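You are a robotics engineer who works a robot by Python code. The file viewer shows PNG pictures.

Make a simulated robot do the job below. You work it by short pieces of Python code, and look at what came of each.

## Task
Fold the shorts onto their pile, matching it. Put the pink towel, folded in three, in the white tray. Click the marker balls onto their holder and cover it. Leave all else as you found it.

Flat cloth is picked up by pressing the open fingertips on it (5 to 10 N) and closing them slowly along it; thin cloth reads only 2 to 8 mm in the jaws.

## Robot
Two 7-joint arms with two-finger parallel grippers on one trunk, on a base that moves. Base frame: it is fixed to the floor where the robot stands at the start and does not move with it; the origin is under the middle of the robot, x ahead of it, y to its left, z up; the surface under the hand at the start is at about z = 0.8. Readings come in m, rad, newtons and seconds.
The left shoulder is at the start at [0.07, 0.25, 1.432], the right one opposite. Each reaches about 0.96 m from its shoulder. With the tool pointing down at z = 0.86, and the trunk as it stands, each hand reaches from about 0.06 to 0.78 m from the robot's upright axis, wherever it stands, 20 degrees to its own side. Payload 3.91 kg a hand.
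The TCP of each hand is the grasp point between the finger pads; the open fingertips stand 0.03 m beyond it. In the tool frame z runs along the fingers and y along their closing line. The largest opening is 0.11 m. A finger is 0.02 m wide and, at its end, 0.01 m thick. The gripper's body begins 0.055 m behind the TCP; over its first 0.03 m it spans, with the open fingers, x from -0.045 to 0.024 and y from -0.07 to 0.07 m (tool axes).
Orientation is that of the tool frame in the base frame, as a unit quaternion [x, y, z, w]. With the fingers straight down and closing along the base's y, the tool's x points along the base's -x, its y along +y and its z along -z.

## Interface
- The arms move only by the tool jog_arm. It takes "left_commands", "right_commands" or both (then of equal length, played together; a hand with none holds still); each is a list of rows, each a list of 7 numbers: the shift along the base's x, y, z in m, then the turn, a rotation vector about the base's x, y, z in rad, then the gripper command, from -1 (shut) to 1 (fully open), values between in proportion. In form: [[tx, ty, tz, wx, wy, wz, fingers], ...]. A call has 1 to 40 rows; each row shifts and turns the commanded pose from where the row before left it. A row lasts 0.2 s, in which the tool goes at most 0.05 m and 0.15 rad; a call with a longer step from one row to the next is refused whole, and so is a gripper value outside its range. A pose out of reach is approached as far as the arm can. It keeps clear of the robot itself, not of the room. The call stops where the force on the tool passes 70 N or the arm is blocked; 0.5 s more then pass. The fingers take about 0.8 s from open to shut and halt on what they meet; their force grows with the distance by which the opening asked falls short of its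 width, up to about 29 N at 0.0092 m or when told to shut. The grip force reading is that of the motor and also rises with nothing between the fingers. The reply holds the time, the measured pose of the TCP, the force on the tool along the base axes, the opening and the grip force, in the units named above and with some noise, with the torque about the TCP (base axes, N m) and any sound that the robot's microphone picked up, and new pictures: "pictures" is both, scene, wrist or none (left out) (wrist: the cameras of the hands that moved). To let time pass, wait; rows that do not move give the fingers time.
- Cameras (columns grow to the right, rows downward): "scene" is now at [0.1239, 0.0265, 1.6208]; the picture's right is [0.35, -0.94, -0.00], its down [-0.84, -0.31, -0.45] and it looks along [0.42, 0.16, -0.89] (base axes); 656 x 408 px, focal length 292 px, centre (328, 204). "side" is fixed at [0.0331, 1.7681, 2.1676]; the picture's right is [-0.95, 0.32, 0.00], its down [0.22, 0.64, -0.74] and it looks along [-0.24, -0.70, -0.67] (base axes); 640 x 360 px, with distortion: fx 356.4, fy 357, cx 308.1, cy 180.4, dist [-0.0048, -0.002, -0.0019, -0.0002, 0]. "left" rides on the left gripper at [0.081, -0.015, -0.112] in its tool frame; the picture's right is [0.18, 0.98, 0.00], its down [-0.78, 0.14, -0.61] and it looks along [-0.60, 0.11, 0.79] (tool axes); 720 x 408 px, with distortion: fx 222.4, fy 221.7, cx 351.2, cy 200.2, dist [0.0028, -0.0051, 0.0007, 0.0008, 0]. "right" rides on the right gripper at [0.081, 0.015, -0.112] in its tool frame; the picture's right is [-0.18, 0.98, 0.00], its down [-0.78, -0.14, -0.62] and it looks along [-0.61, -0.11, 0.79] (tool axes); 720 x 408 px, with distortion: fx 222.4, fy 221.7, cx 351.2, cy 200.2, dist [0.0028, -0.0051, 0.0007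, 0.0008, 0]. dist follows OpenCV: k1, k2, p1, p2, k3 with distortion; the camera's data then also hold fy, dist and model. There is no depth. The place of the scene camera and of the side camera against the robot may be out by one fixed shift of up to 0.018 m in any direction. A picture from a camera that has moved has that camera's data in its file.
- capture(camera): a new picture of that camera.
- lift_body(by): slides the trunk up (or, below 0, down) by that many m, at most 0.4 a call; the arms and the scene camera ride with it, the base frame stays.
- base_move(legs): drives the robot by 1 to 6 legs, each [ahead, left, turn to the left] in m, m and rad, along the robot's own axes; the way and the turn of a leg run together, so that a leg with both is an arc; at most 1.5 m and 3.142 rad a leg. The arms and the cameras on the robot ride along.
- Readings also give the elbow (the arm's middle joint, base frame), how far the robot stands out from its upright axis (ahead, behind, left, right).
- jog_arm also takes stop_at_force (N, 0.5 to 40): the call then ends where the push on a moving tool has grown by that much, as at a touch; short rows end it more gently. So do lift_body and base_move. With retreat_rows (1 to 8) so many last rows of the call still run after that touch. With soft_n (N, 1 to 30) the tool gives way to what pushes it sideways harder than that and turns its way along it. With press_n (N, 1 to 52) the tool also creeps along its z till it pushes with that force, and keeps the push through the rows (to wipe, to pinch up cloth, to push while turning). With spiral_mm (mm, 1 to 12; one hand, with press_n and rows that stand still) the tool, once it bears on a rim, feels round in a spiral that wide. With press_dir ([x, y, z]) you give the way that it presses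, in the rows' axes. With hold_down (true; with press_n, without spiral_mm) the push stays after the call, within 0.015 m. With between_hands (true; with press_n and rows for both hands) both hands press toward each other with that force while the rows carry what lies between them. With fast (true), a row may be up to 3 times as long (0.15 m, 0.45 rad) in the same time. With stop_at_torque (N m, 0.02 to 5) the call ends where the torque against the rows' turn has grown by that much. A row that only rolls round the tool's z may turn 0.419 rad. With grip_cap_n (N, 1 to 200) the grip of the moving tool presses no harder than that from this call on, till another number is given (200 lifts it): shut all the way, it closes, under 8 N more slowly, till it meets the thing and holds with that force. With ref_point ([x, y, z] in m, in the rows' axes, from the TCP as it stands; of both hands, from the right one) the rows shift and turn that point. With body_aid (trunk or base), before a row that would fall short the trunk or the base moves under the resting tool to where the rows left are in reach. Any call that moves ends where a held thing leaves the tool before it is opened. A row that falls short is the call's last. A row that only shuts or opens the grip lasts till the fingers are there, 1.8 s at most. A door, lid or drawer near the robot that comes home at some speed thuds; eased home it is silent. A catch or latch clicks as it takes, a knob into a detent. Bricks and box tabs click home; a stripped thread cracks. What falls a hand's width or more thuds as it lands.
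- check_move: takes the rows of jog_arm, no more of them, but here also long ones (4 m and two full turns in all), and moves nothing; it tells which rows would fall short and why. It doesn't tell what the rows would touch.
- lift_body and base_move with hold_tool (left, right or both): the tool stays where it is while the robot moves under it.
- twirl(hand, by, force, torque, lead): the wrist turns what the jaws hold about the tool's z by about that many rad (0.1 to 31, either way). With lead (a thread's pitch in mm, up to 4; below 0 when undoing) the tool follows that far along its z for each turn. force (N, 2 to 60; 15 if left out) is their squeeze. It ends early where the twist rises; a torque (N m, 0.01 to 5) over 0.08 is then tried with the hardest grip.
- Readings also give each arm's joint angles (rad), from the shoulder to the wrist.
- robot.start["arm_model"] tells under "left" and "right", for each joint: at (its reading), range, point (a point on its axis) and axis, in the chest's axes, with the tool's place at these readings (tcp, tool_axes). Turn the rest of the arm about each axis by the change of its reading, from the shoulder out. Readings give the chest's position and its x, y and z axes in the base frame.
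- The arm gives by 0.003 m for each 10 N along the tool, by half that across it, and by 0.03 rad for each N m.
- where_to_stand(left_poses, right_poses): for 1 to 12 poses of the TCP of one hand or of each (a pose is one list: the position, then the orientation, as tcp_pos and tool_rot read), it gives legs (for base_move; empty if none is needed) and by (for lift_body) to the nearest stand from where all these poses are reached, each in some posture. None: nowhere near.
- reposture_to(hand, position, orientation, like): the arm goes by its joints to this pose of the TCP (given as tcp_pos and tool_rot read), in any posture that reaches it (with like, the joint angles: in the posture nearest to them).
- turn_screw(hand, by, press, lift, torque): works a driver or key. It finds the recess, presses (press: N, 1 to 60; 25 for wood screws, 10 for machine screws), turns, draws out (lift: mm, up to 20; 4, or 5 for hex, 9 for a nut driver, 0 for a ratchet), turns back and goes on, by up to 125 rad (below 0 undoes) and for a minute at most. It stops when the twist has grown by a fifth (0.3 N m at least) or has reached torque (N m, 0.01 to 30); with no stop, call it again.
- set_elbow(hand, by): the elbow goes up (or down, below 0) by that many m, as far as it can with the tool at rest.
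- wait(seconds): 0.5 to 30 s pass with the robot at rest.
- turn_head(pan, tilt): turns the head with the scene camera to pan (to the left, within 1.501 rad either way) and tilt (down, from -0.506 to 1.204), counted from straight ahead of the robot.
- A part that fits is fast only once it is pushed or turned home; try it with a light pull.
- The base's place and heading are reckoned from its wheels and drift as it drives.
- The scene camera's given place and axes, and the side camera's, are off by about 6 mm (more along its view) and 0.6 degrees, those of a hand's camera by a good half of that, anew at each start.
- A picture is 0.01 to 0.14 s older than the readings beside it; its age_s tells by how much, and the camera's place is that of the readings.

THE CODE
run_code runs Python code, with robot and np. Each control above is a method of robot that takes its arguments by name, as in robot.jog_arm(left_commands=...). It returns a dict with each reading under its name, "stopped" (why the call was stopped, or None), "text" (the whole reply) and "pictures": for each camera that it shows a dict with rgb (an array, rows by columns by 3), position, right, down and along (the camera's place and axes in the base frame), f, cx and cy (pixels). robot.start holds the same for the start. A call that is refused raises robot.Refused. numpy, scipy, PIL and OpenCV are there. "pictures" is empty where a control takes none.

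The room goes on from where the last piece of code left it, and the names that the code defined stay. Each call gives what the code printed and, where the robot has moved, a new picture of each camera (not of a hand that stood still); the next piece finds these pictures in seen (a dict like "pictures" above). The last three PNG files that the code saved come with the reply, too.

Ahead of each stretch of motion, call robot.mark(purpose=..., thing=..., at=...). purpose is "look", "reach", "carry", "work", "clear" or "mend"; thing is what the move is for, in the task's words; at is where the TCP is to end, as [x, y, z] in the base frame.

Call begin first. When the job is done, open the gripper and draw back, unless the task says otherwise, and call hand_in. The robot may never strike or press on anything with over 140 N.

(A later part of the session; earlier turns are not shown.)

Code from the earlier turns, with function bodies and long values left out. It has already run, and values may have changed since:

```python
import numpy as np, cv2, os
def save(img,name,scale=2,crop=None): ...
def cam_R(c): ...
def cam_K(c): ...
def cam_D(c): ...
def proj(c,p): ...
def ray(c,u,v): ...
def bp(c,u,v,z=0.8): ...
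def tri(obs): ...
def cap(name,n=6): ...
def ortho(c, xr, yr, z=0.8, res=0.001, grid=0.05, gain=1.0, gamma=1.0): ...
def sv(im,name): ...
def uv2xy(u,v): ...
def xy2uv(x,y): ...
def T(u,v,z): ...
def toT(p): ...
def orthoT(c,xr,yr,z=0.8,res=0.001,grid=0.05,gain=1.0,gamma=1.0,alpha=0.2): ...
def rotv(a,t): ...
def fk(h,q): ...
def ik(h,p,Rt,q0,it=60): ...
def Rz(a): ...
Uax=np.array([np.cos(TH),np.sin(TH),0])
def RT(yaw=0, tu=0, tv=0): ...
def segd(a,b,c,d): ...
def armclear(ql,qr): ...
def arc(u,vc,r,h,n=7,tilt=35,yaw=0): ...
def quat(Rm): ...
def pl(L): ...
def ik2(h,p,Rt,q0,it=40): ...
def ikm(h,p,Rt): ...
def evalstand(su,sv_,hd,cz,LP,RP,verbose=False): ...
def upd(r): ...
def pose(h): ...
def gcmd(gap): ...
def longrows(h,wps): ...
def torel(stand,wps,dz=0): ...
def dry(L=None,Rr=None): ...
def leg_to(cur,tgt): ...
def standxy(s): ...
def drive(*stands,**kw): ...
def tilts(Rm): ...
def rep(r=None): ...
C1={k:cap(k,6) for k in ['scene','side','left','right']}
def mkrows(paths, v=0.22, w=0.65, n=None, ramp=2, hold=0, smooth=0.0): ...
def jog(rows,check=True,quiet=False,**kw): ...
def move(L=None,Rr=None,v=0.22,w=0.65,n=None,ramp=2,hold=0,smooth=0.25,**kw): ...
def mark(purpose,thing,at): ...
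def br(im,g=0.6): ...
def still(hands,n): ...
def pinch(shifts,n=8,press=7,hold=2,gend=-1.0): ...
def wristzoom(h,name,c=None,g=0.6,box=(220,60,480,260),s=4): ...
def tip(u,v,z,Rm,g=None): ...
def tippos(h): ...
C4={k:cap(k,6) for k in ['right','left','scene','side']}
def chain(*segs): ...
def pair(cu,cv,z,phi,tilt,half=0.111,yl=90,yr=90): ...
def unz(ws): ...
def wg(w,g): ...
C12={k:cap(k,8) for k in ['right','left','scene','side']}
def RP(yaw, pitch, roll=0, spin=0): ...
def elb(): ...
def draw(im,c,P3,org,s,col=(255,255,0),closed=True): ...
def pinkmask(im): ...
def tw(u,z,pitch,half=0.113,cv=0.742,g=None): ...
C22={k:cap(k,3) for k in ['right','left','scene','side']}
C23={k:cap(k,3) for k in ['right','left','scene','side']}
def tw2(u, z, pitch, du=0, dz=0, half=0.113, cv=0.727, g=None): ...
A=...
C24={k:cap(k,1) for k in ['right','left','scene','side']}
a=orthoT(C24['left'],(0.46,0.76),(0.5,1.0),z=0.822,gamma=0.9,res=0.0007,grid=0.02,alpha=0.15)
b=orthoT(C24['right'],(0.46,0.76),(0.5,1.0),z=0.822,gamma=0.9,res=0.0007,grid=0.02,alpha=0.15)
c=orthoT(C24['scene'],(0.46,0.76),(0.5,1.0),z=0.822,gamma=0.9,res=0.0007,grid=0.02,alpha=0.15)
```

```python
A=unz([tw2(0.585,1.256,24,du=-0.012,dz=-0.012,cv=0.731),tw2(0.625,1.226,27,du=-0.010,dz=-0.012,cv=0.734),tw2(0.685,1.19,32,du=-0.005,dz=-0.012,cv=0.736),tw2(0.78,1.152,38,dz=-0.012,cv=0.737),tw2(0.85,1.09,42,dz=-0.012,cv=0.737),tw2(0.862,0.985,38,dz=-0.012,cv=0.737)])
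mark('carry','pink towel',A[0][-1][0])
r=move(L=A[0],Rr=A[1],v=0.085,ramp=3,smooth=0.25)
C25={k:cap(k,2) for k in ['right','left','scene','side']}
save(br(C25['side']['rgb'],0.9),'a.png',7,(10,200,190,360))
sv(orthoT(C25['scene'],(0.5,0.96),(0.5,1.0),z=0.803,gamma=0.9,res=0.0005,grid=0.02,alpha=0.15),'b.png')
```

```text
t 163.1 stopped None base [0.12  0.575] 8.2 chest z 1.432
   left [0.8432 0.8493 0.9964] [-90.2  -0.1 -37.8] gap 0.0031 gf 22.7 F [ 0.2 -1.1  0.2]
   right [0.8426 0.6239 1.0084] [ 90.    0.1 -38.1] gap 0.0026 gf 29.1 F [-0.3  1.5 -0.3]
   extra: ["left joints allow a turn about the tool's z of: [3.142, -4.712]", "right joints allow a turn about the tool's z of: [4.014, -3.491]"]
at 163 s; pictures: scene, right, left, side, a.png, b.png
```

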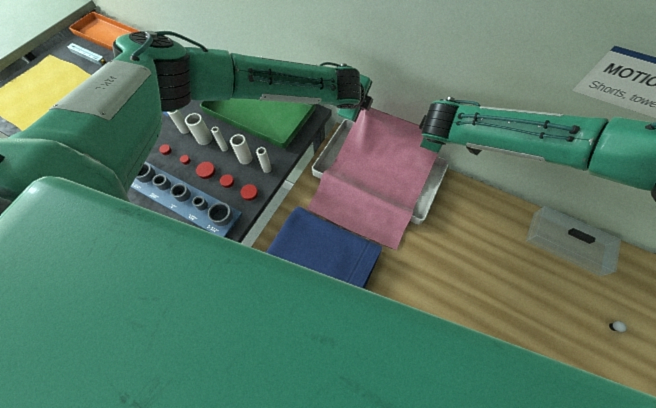

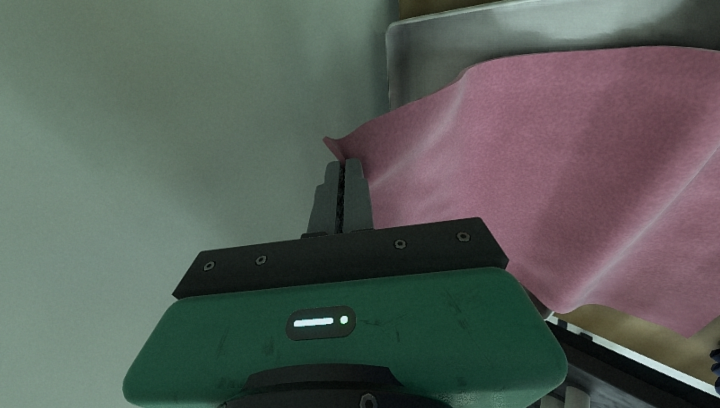

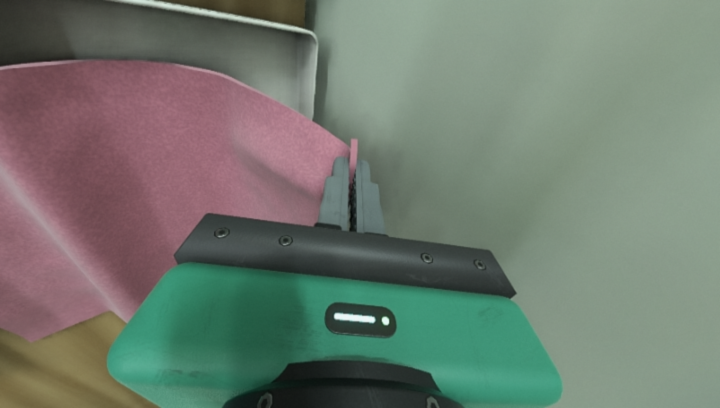

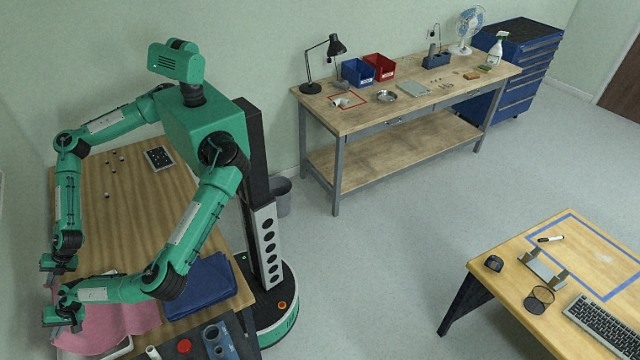

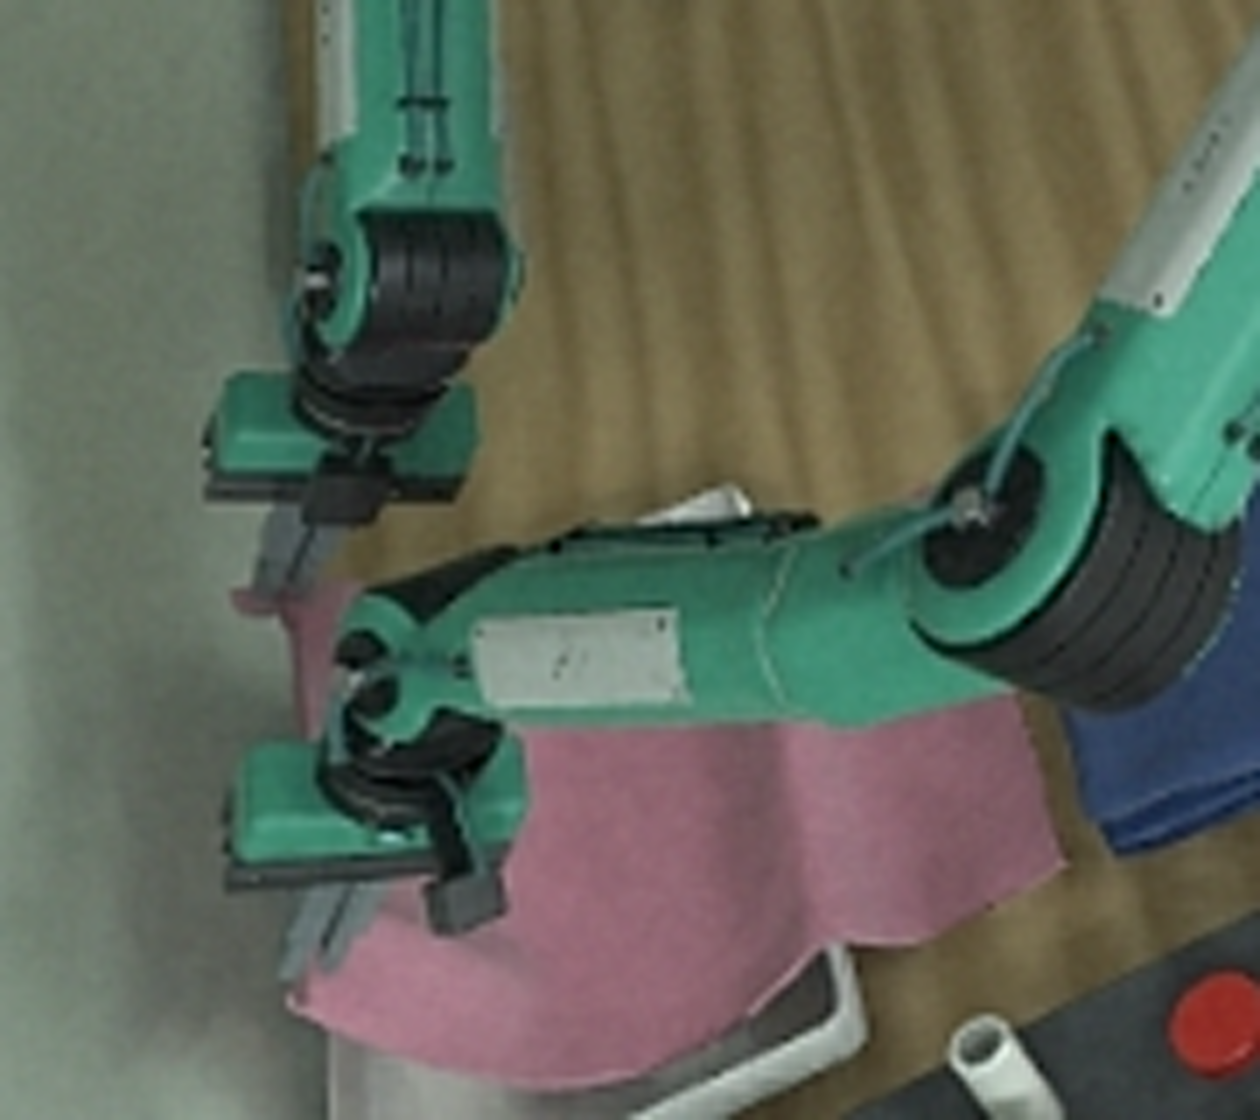

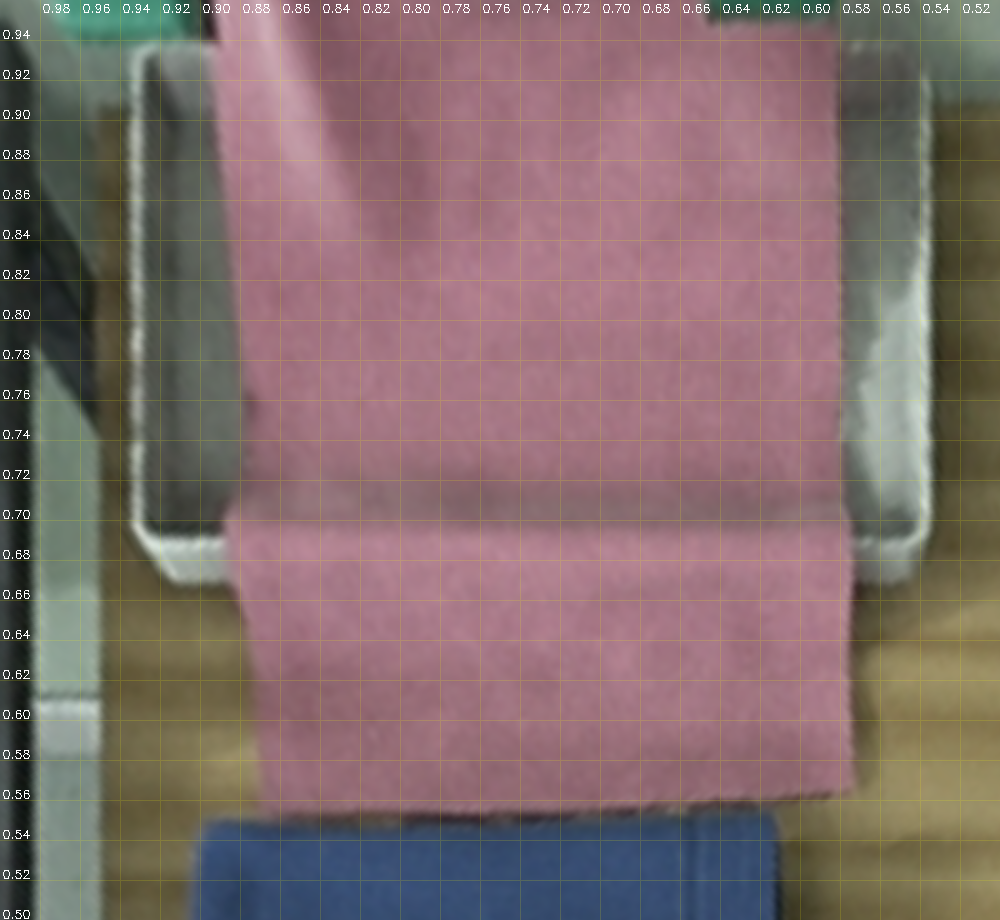

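```python
A=unz([tw2(0.866,1.132,42,dz=-0.010,cv=0.737)])
mark('work','pink towel',A[0][-1][0])
r=move(L=A[0],Rr=A[1],v=0.09,ramp=3)
C26={k:cap(k,2) for k in ['scene']}
sv(orthoT(C26['scene'],(0.5,0.8),(0.5,1.0),z=0.803,gamma=0.9,res=0.0005,grid=0.02,alpha=0.15),'b.png')
```

```text
t 166.1 stopped None base [0.12  0.575] 8.2 chest z 1.4316
   left [0.8462 0.8506 1.1435] [-89.8  -0.1 -41.9] gap 0.0031 gf 22.7 F [ 0.1 -1.3 -0.1]
   right [0.8466 0.6243 1.1545] [ 89.9   0.3 -41.3] gap 0.0026 gf 28.8 F [-0.2  1.5 -0.1]
   extra: ["left joints allow a turn about the tool's z of: [3.142, -4.712]", "right joints allow a turn about the tool's z of: [4.014, -3.491]"]
at 167 s; pictures: scene, right, left, side, b.png
```

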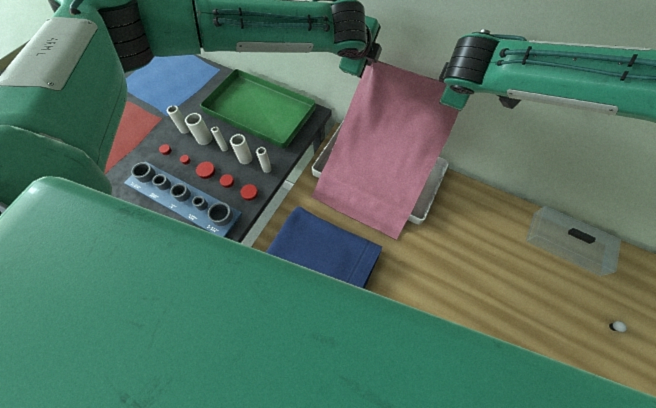

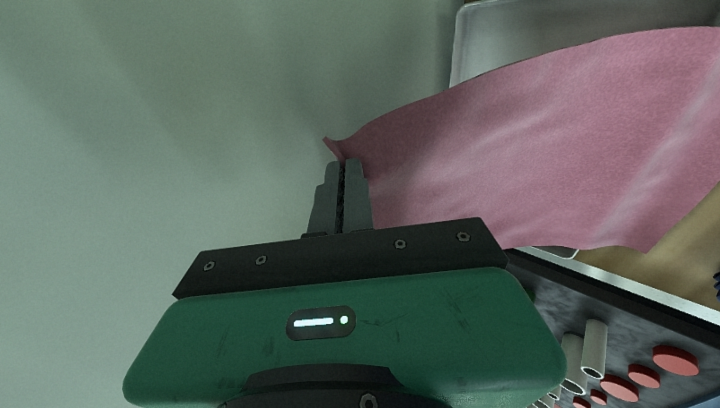

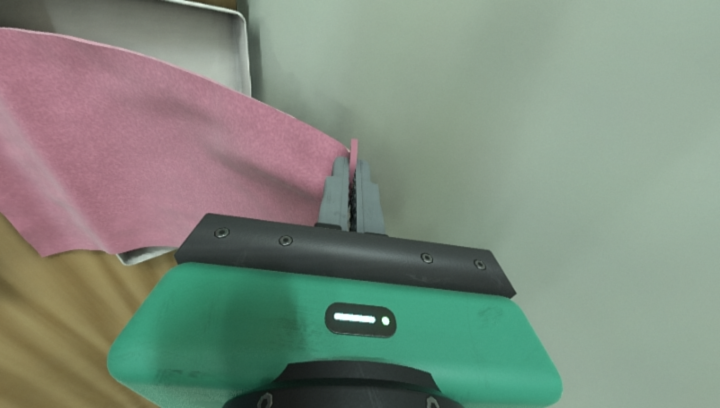

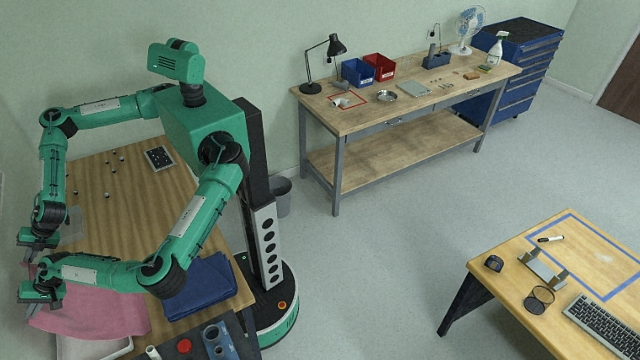

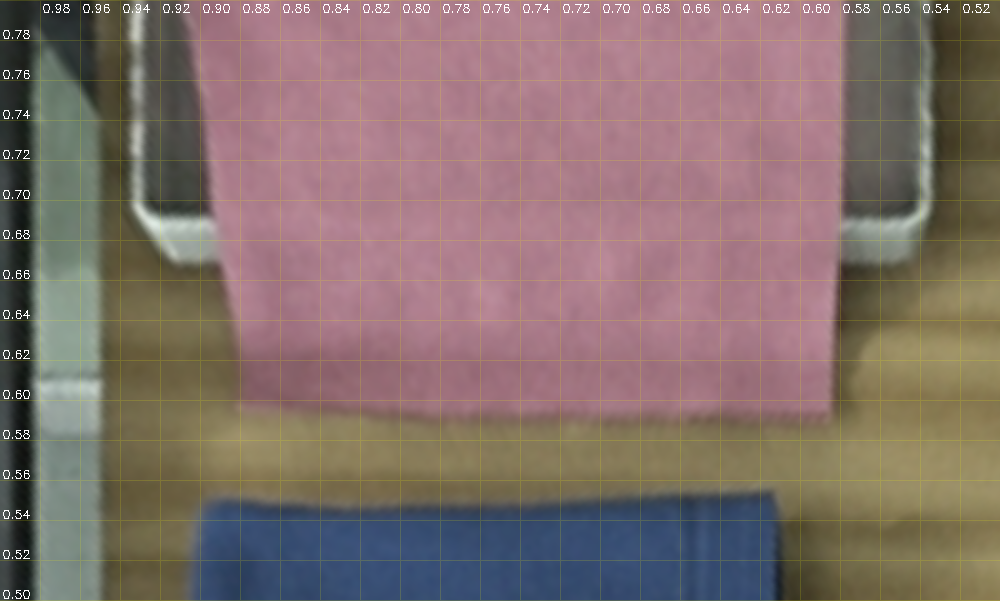

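```python
A=unz([tw2(0.868,1.0,38,dz=-0.010,cv=0.739),tw2(0.85,0.94,34,dz=-0.007,du=0.005,cv=0.74),tw2(0.80,0.888,31,du=0.009,dz=-0.003,cv=0.742),tw2(0.746,0.829,30,du=0.010,cv=0.743)])
mark('work','pink towel',A[0][-1][0])
r=move(L=A[0],Rr=A[1],v=0.085,ramp=3,smooth=0.25)
C27={k:cap(k,3) for k in ['right','left','scene','side']}
a=orthoT(C27['left'],(0.56,0.94),(0.5,1.0),z=0.812,gamma=0.9,res=0.0007,grid=0.02,alpha=0.15)
b=orthoT(C27['right'],(0.56,0.94),(0.5,1.0),z=0.812,gamma=0.9,res=0.0007,grid=0.02,alpha=0.15)
sv(np.hstack([a,b]),'a.png')
sv(orthoT(C27['scene'],(0.5,0.96),(0.5,1.0),z=0.81,gamma=0.9,res=0.0006,grid=0.02,alpha=0.15),'b.png')
```

```text
t 171.9 stopped None base [0.12  0.575] 8.2 chest z 1.4314
   left [0.7409 0.8553 0.8551] [-90.2   0.2 -30.2] gap 0.0031 gf 22.3 F [ 0.3 -1.3  0.2]
   right [0.731  0.6298 0.8546] [ 89.8  -0.3 -30.6] gap 0.0026 gf 28.9 F [0.  1.6 0.2]
   extra: ["left joints allow a turn about the tool's z of: [3.316, -4.712]", "right joints allow a turn about the tool's z of: [3.84, -3.491]"]
at 172 s; pictures: scene, right, left, side, a.png, b.png
```

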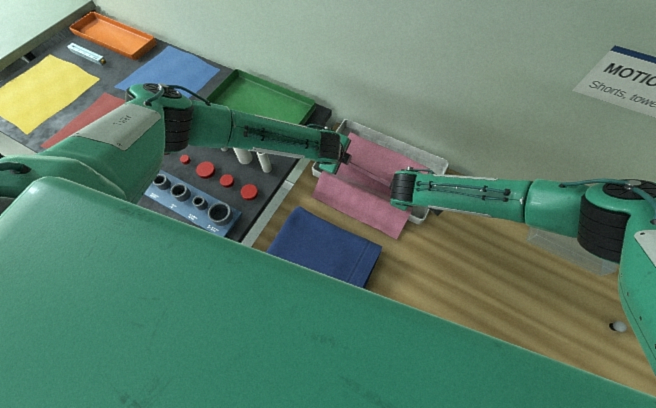

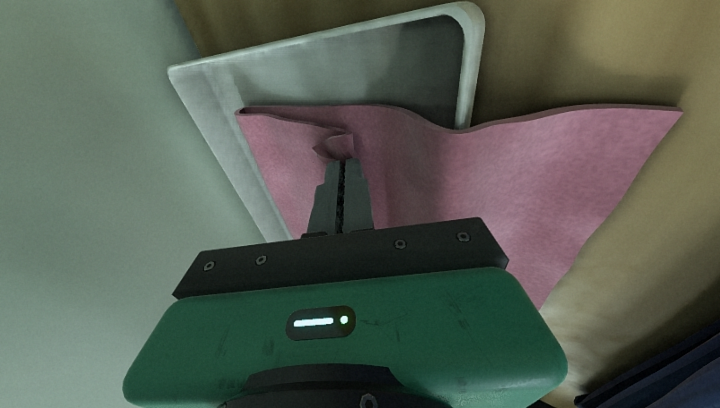

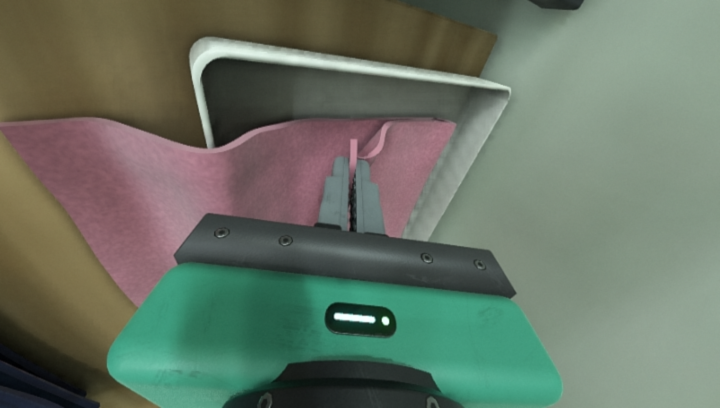

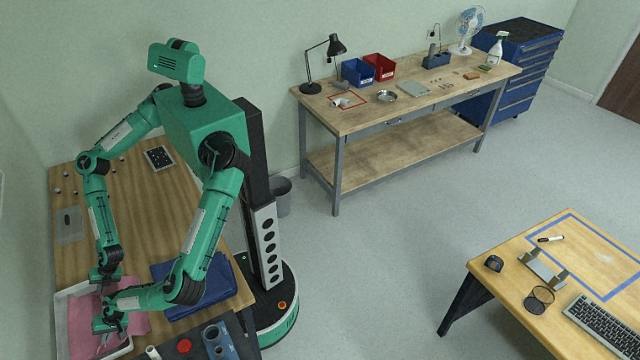

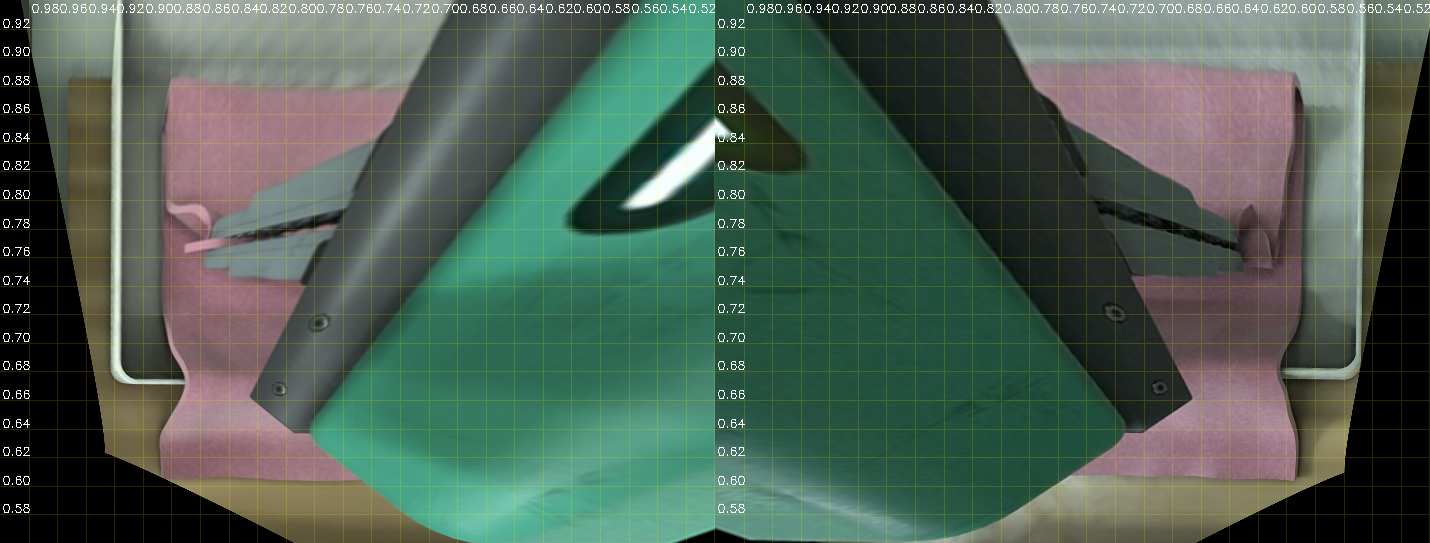

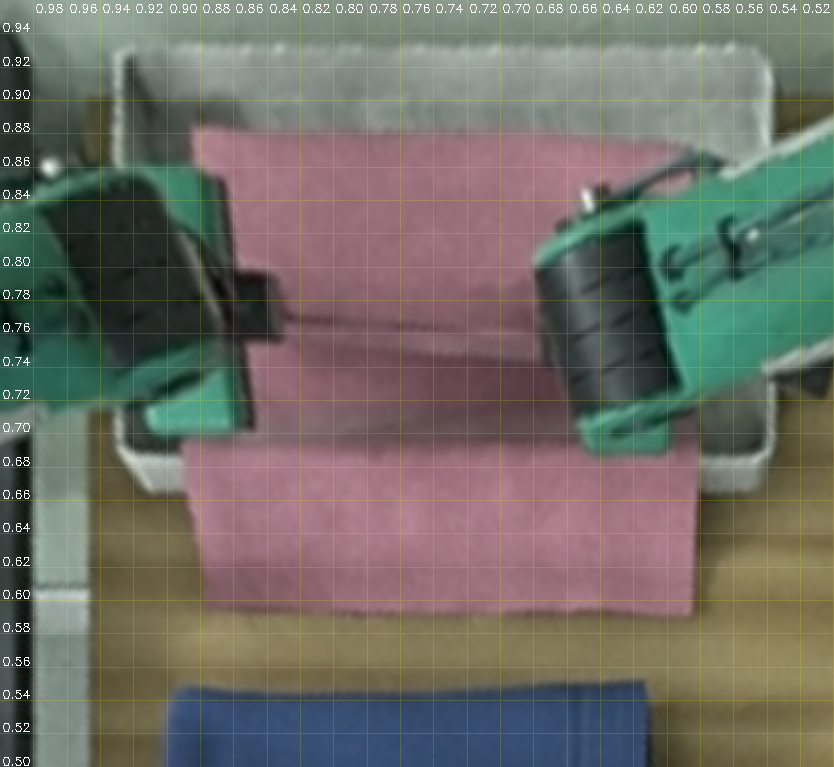

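```python
a1=tw2(0.746,0.829,30,du=0.010,cv=0.743,g=gcmd(0.022))
a2=tw2(0.722,0.841,27,du=0.010,cv=0.743);a3=tw2(0.685,0.895,12,du=0.005,cv=0.74,half=0.12,g=gcmd(0.046));a4=tw2(0.612,0.872,0,cv=0.737,half=0.127)
rows=chain(({'left':[a1[0]],'right':[a1[1]]},dict(n=3,ramp=0,hold=1)),({'left':[a2[0],a3[0],a4[0]],'right':[a2[1],a3[1],a4[1]]},dict(v=0.09,w=0.5,smooth=0.15)))
mark('clear','pink towel',a4[0][0])
r=jog(rows)
C28={k:cap(k,4) for k in ['right','left','scene','side']}
a=orthoT(C28['left'],(0.5,0.92),(0.62,0.98),z=0.804,gamma=0.8,res=0.0005,grid=0.02,alpha=0.15)
b=orthoT(C28['right'],(0.5,0.92),(0.5,0.86),z=0.804,gamma=0.8,res=0.0005,grid=0.02,alpha=0.15)
sv(np.hstack([a,b]),'a.png')
sv(orthoT(C28['scene'],(0.5,0.96),(0.5,1.0),z=0.81,gamma=0.9,res=0.0006,grid=0.02,alpha=0.15),'b.png')
```

```text
t 175.7 stopped None base [0.12  0.575] 8.2 chest z 1.4326
   left [0.6114 0.8639 0.9018] [-89.8   0.   -0. ] gap 0.046 gf 0.2 F [ 0.3 -0.3 -0.1]
   right [0.6113 0.6098 0.902 ] [90.2 -0.1 -0.1] gap 0.0455 gf 0.1 F [-0.1 -0.5 -0.1]
   extra: ["left joints allow a turn about the tool's z of: [2.443, -3.84]", "right joints allow a turn about the tool's z of: [4.014, -3.142]"]
at 176 s; pictures: scene, right, left, side, a.png, b.png
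```

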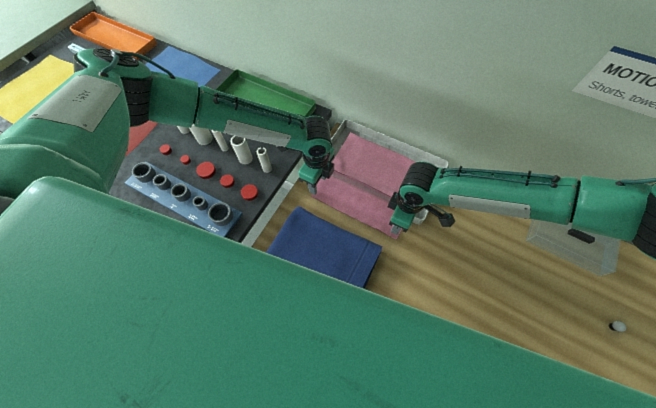

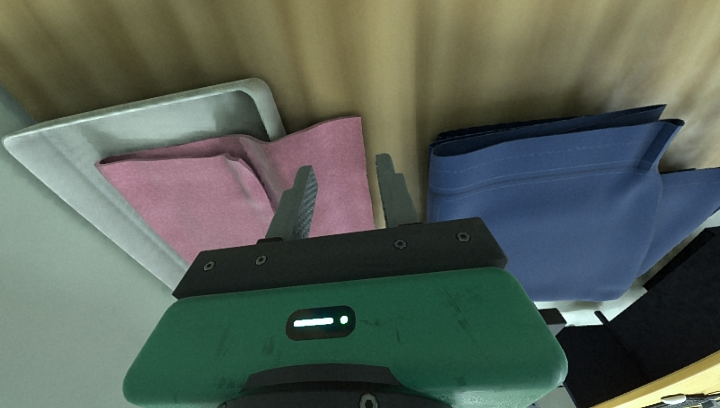

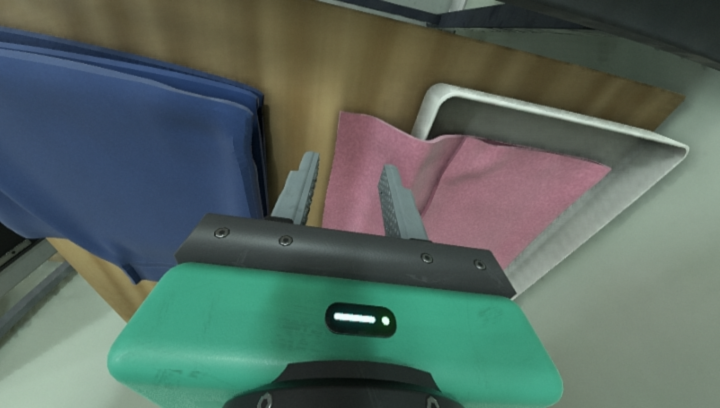

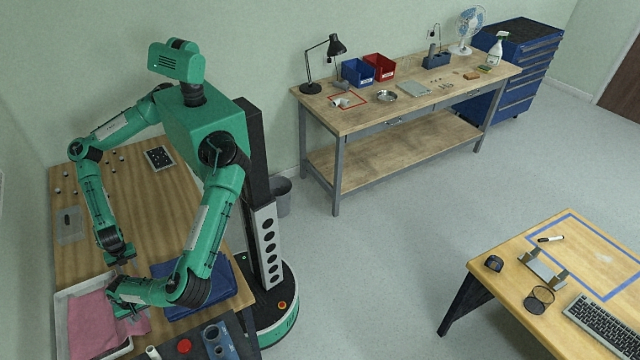

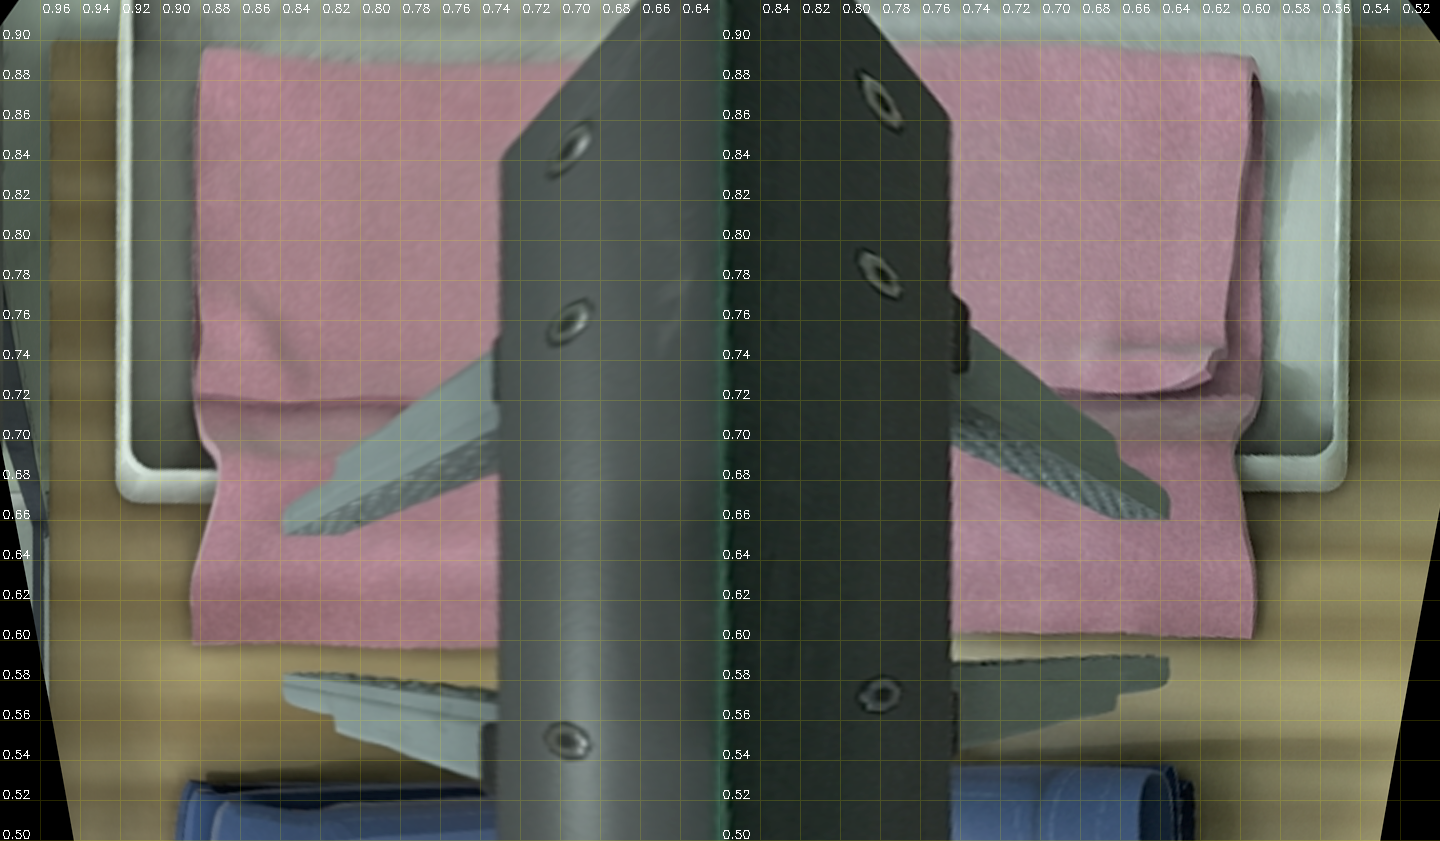

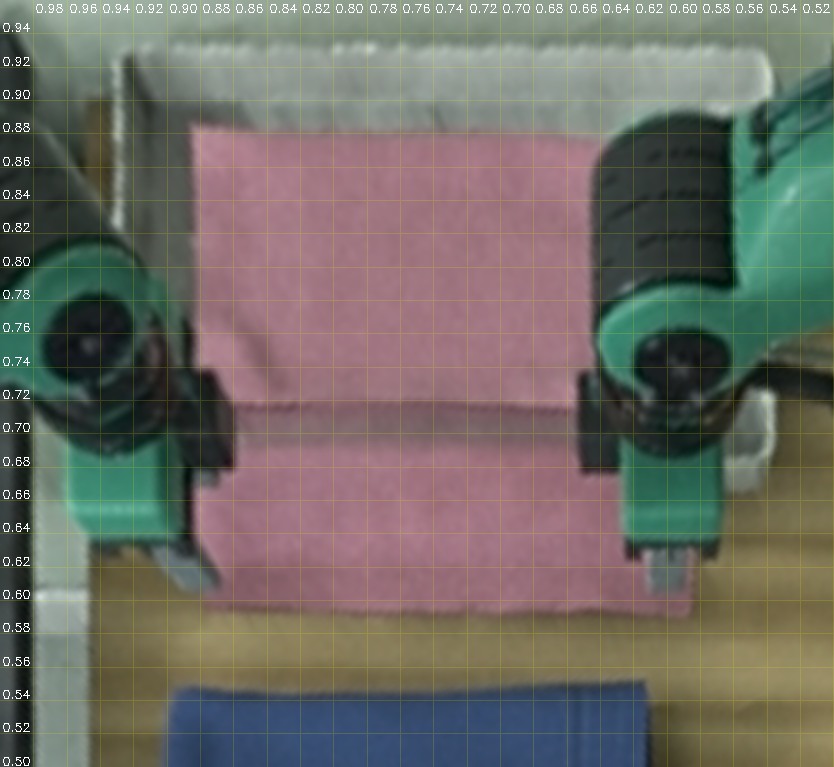

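```python
a=tw2(0.6075,0.81,0,cv=0.7375,half=0.126,g=gcmd(0.040))
mark('reach','pink towel',a[0][0])
r=move(L=[a[0]],Rr=[a[1]],v=0.1,quiet=True)
r=jog(still(['left','right'],5),press_n=6,check=False)
mark('work','pink towel',a[0][0])
r=pinch({'left':0.009*Uax,'right':0.009*Uax},n=7,press=6,hold=3)
wristzoom('left','a.png',g=0.7,box=(220,60,520,260));wristzoom('right','b.png',g=0.7,box=(180,60,480,260));
```

```text
t 178.8 stopped None base [0.12  0.575] 8.2 chest z 1.4317
   left [0.6084 0.8638 0.8315] [-89.7  -0.2   0.3] gap 0.04 gf 0.2 F [0.  1.2 4.8]
   right [0.6086 0.6112 0.8334] [90.   0.3  0.1] gap 0.0395 gf 0.1 F [-0.1 -0.4  4.3]
   extra: ["left joints allow a turn about the tool's z of: [2.443, -4.712]", "right joints allow a turn about the tool's z of: [4.014, -2.967]"]
t 181.2 stopped None base [0.12  0.575] 8.2 chest z 1.4314
   left [0.6171 0.8633 0.8314] [-89.7  -0.2   0. ] gap 0.0065 gf 4.8 F [-2.2  0.1  7. ]
   right [0.6165 0.6117 0.8335] [90.   0.3  0.1] gap 0.0044 gf 29.0 F [-1.6  0.1  4. ]
   extra: ["left joints allow a turn about the tool's z of: [2.443, -4.712]", "right joints allow a turn about the tool's z of: [4.014, -2.967]"]
at 181 s; pictures: scene, right, left, side, a.png, b.png
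```

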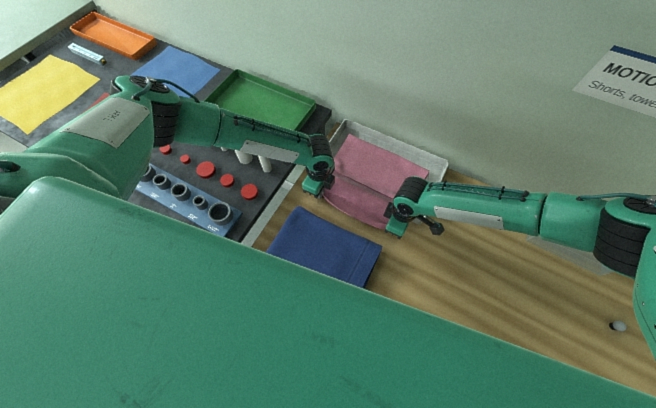

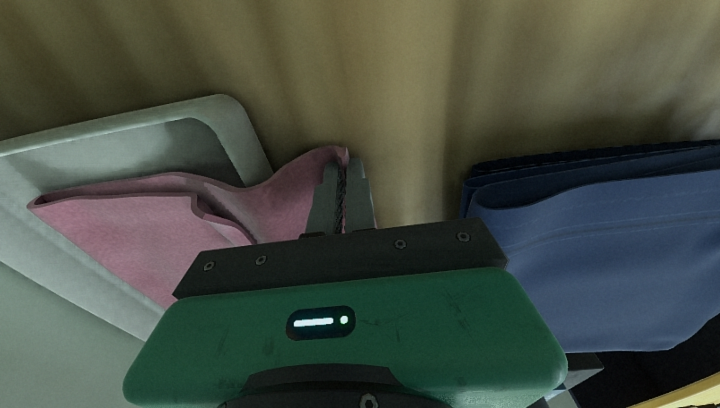

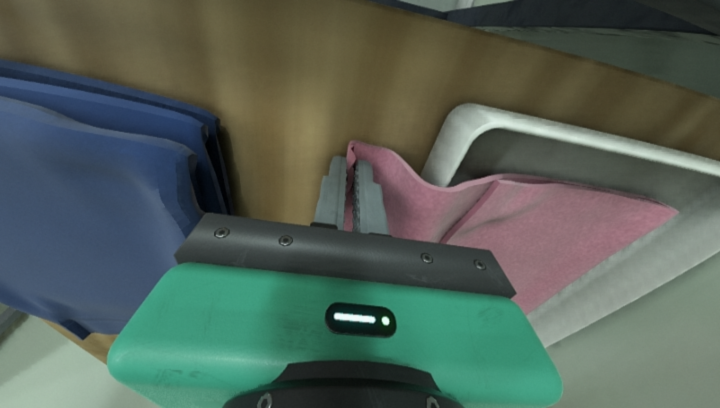

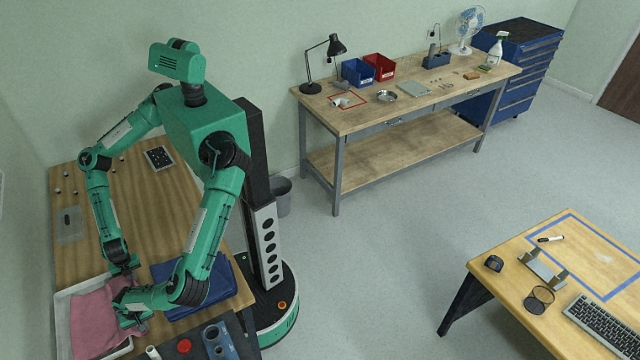

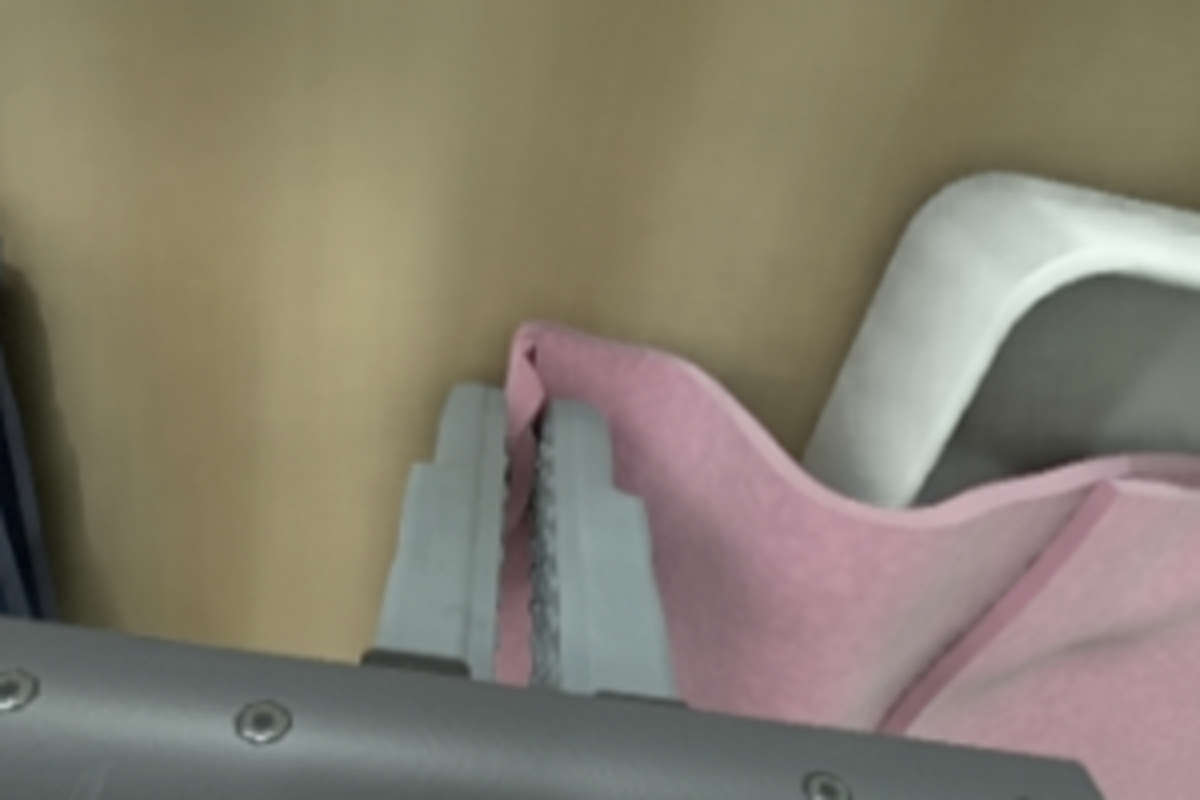

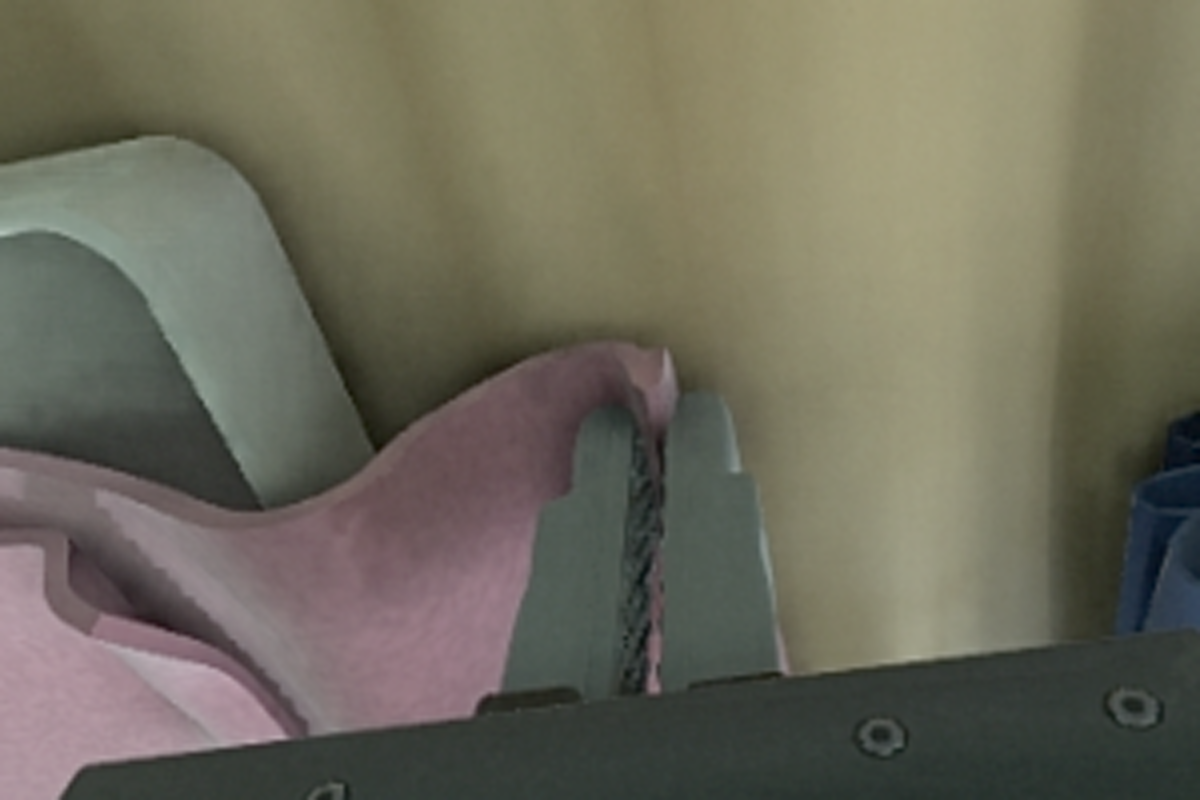

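```python
for nm,obs in [('sign BL',[(C1['scene'],368,31),(C4['scene'],259,31),(C12['scene'],374,21)]),('sign BR',[(C1['scene'],489,31),(C4['scene'],382,30),(C12['scene'],495,52)])]:
    p,e=tri(obs);print(nm,toT(p).round(3),e)
kw=dict(cv=0.7375,half=0.1245)
A=unz([tw2(0.622,0.865,2,**kw),tw2(0.66,0.915,4,**kw),tw2(0.725,0.93,6,**kw),tw2(0.79,0.893,7,**kw),tw2(0.838,0.829,7,**kw)])
mark('work','pink towel',A[0][-1][0])
r=move(L=A[0],Rr=A[1],v=0.085,ramp=3,smooth=0.2)
C29={k:cap(k,3) for k in ['right','left','scene','side']}
a=orthoT(C29['left'],(0.64,0.94),(0.62,0.98),z=0.812,gamma=0.8,res=0.0005,grid=0.02,alpha=0.15)
b=orthoT(C29['right'],(0.64,0.94),(0.5,0.86),z=0.812,gamma=0.8,res=0.0005,grid=0.02,alpha=0.15)
sv(np.hstack([a,b]),'a.png')
sv(orthoT(C29['scene'],(0.6,0.96),(0.5,1.0),z=0.812,gamma=0.9,res=0.0006,grid=0.02,alpha=0.15),'b.png')
```

```text
sign BL [0.952 0.412 1.155] [[0.8, -0.9], [3.8, -1.9], [-5.1, 1.8]]
sign BR [0.966 0.099 1.144] [[0.1, 0.5], [2.6, 0.1], [-2.9, -1.2]]
t 187.2 stopped None base [0.12  0.575] 8.2 chest z 1.4318
   left [0.8347 0.8614 0.8555] [-90.    0.   -6.8] gap 0.0026 gf 28.7 F [-0.1 -0.2  0.1]
   right [0.8356 0.6124 0.8551] [89.7 -0.3 -6.9] gap 0.0044 gf 28.8 F [-0.8 -0.1  0.5]
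   extra: ["left joints allow a turn about the tool's z of: [1.571, -4.363]", "right joints allow a turn about the tool's z of: [3.665, -2.269]"]
at 187 s; pictures: scene, right, left, side, a.png, b.png
```

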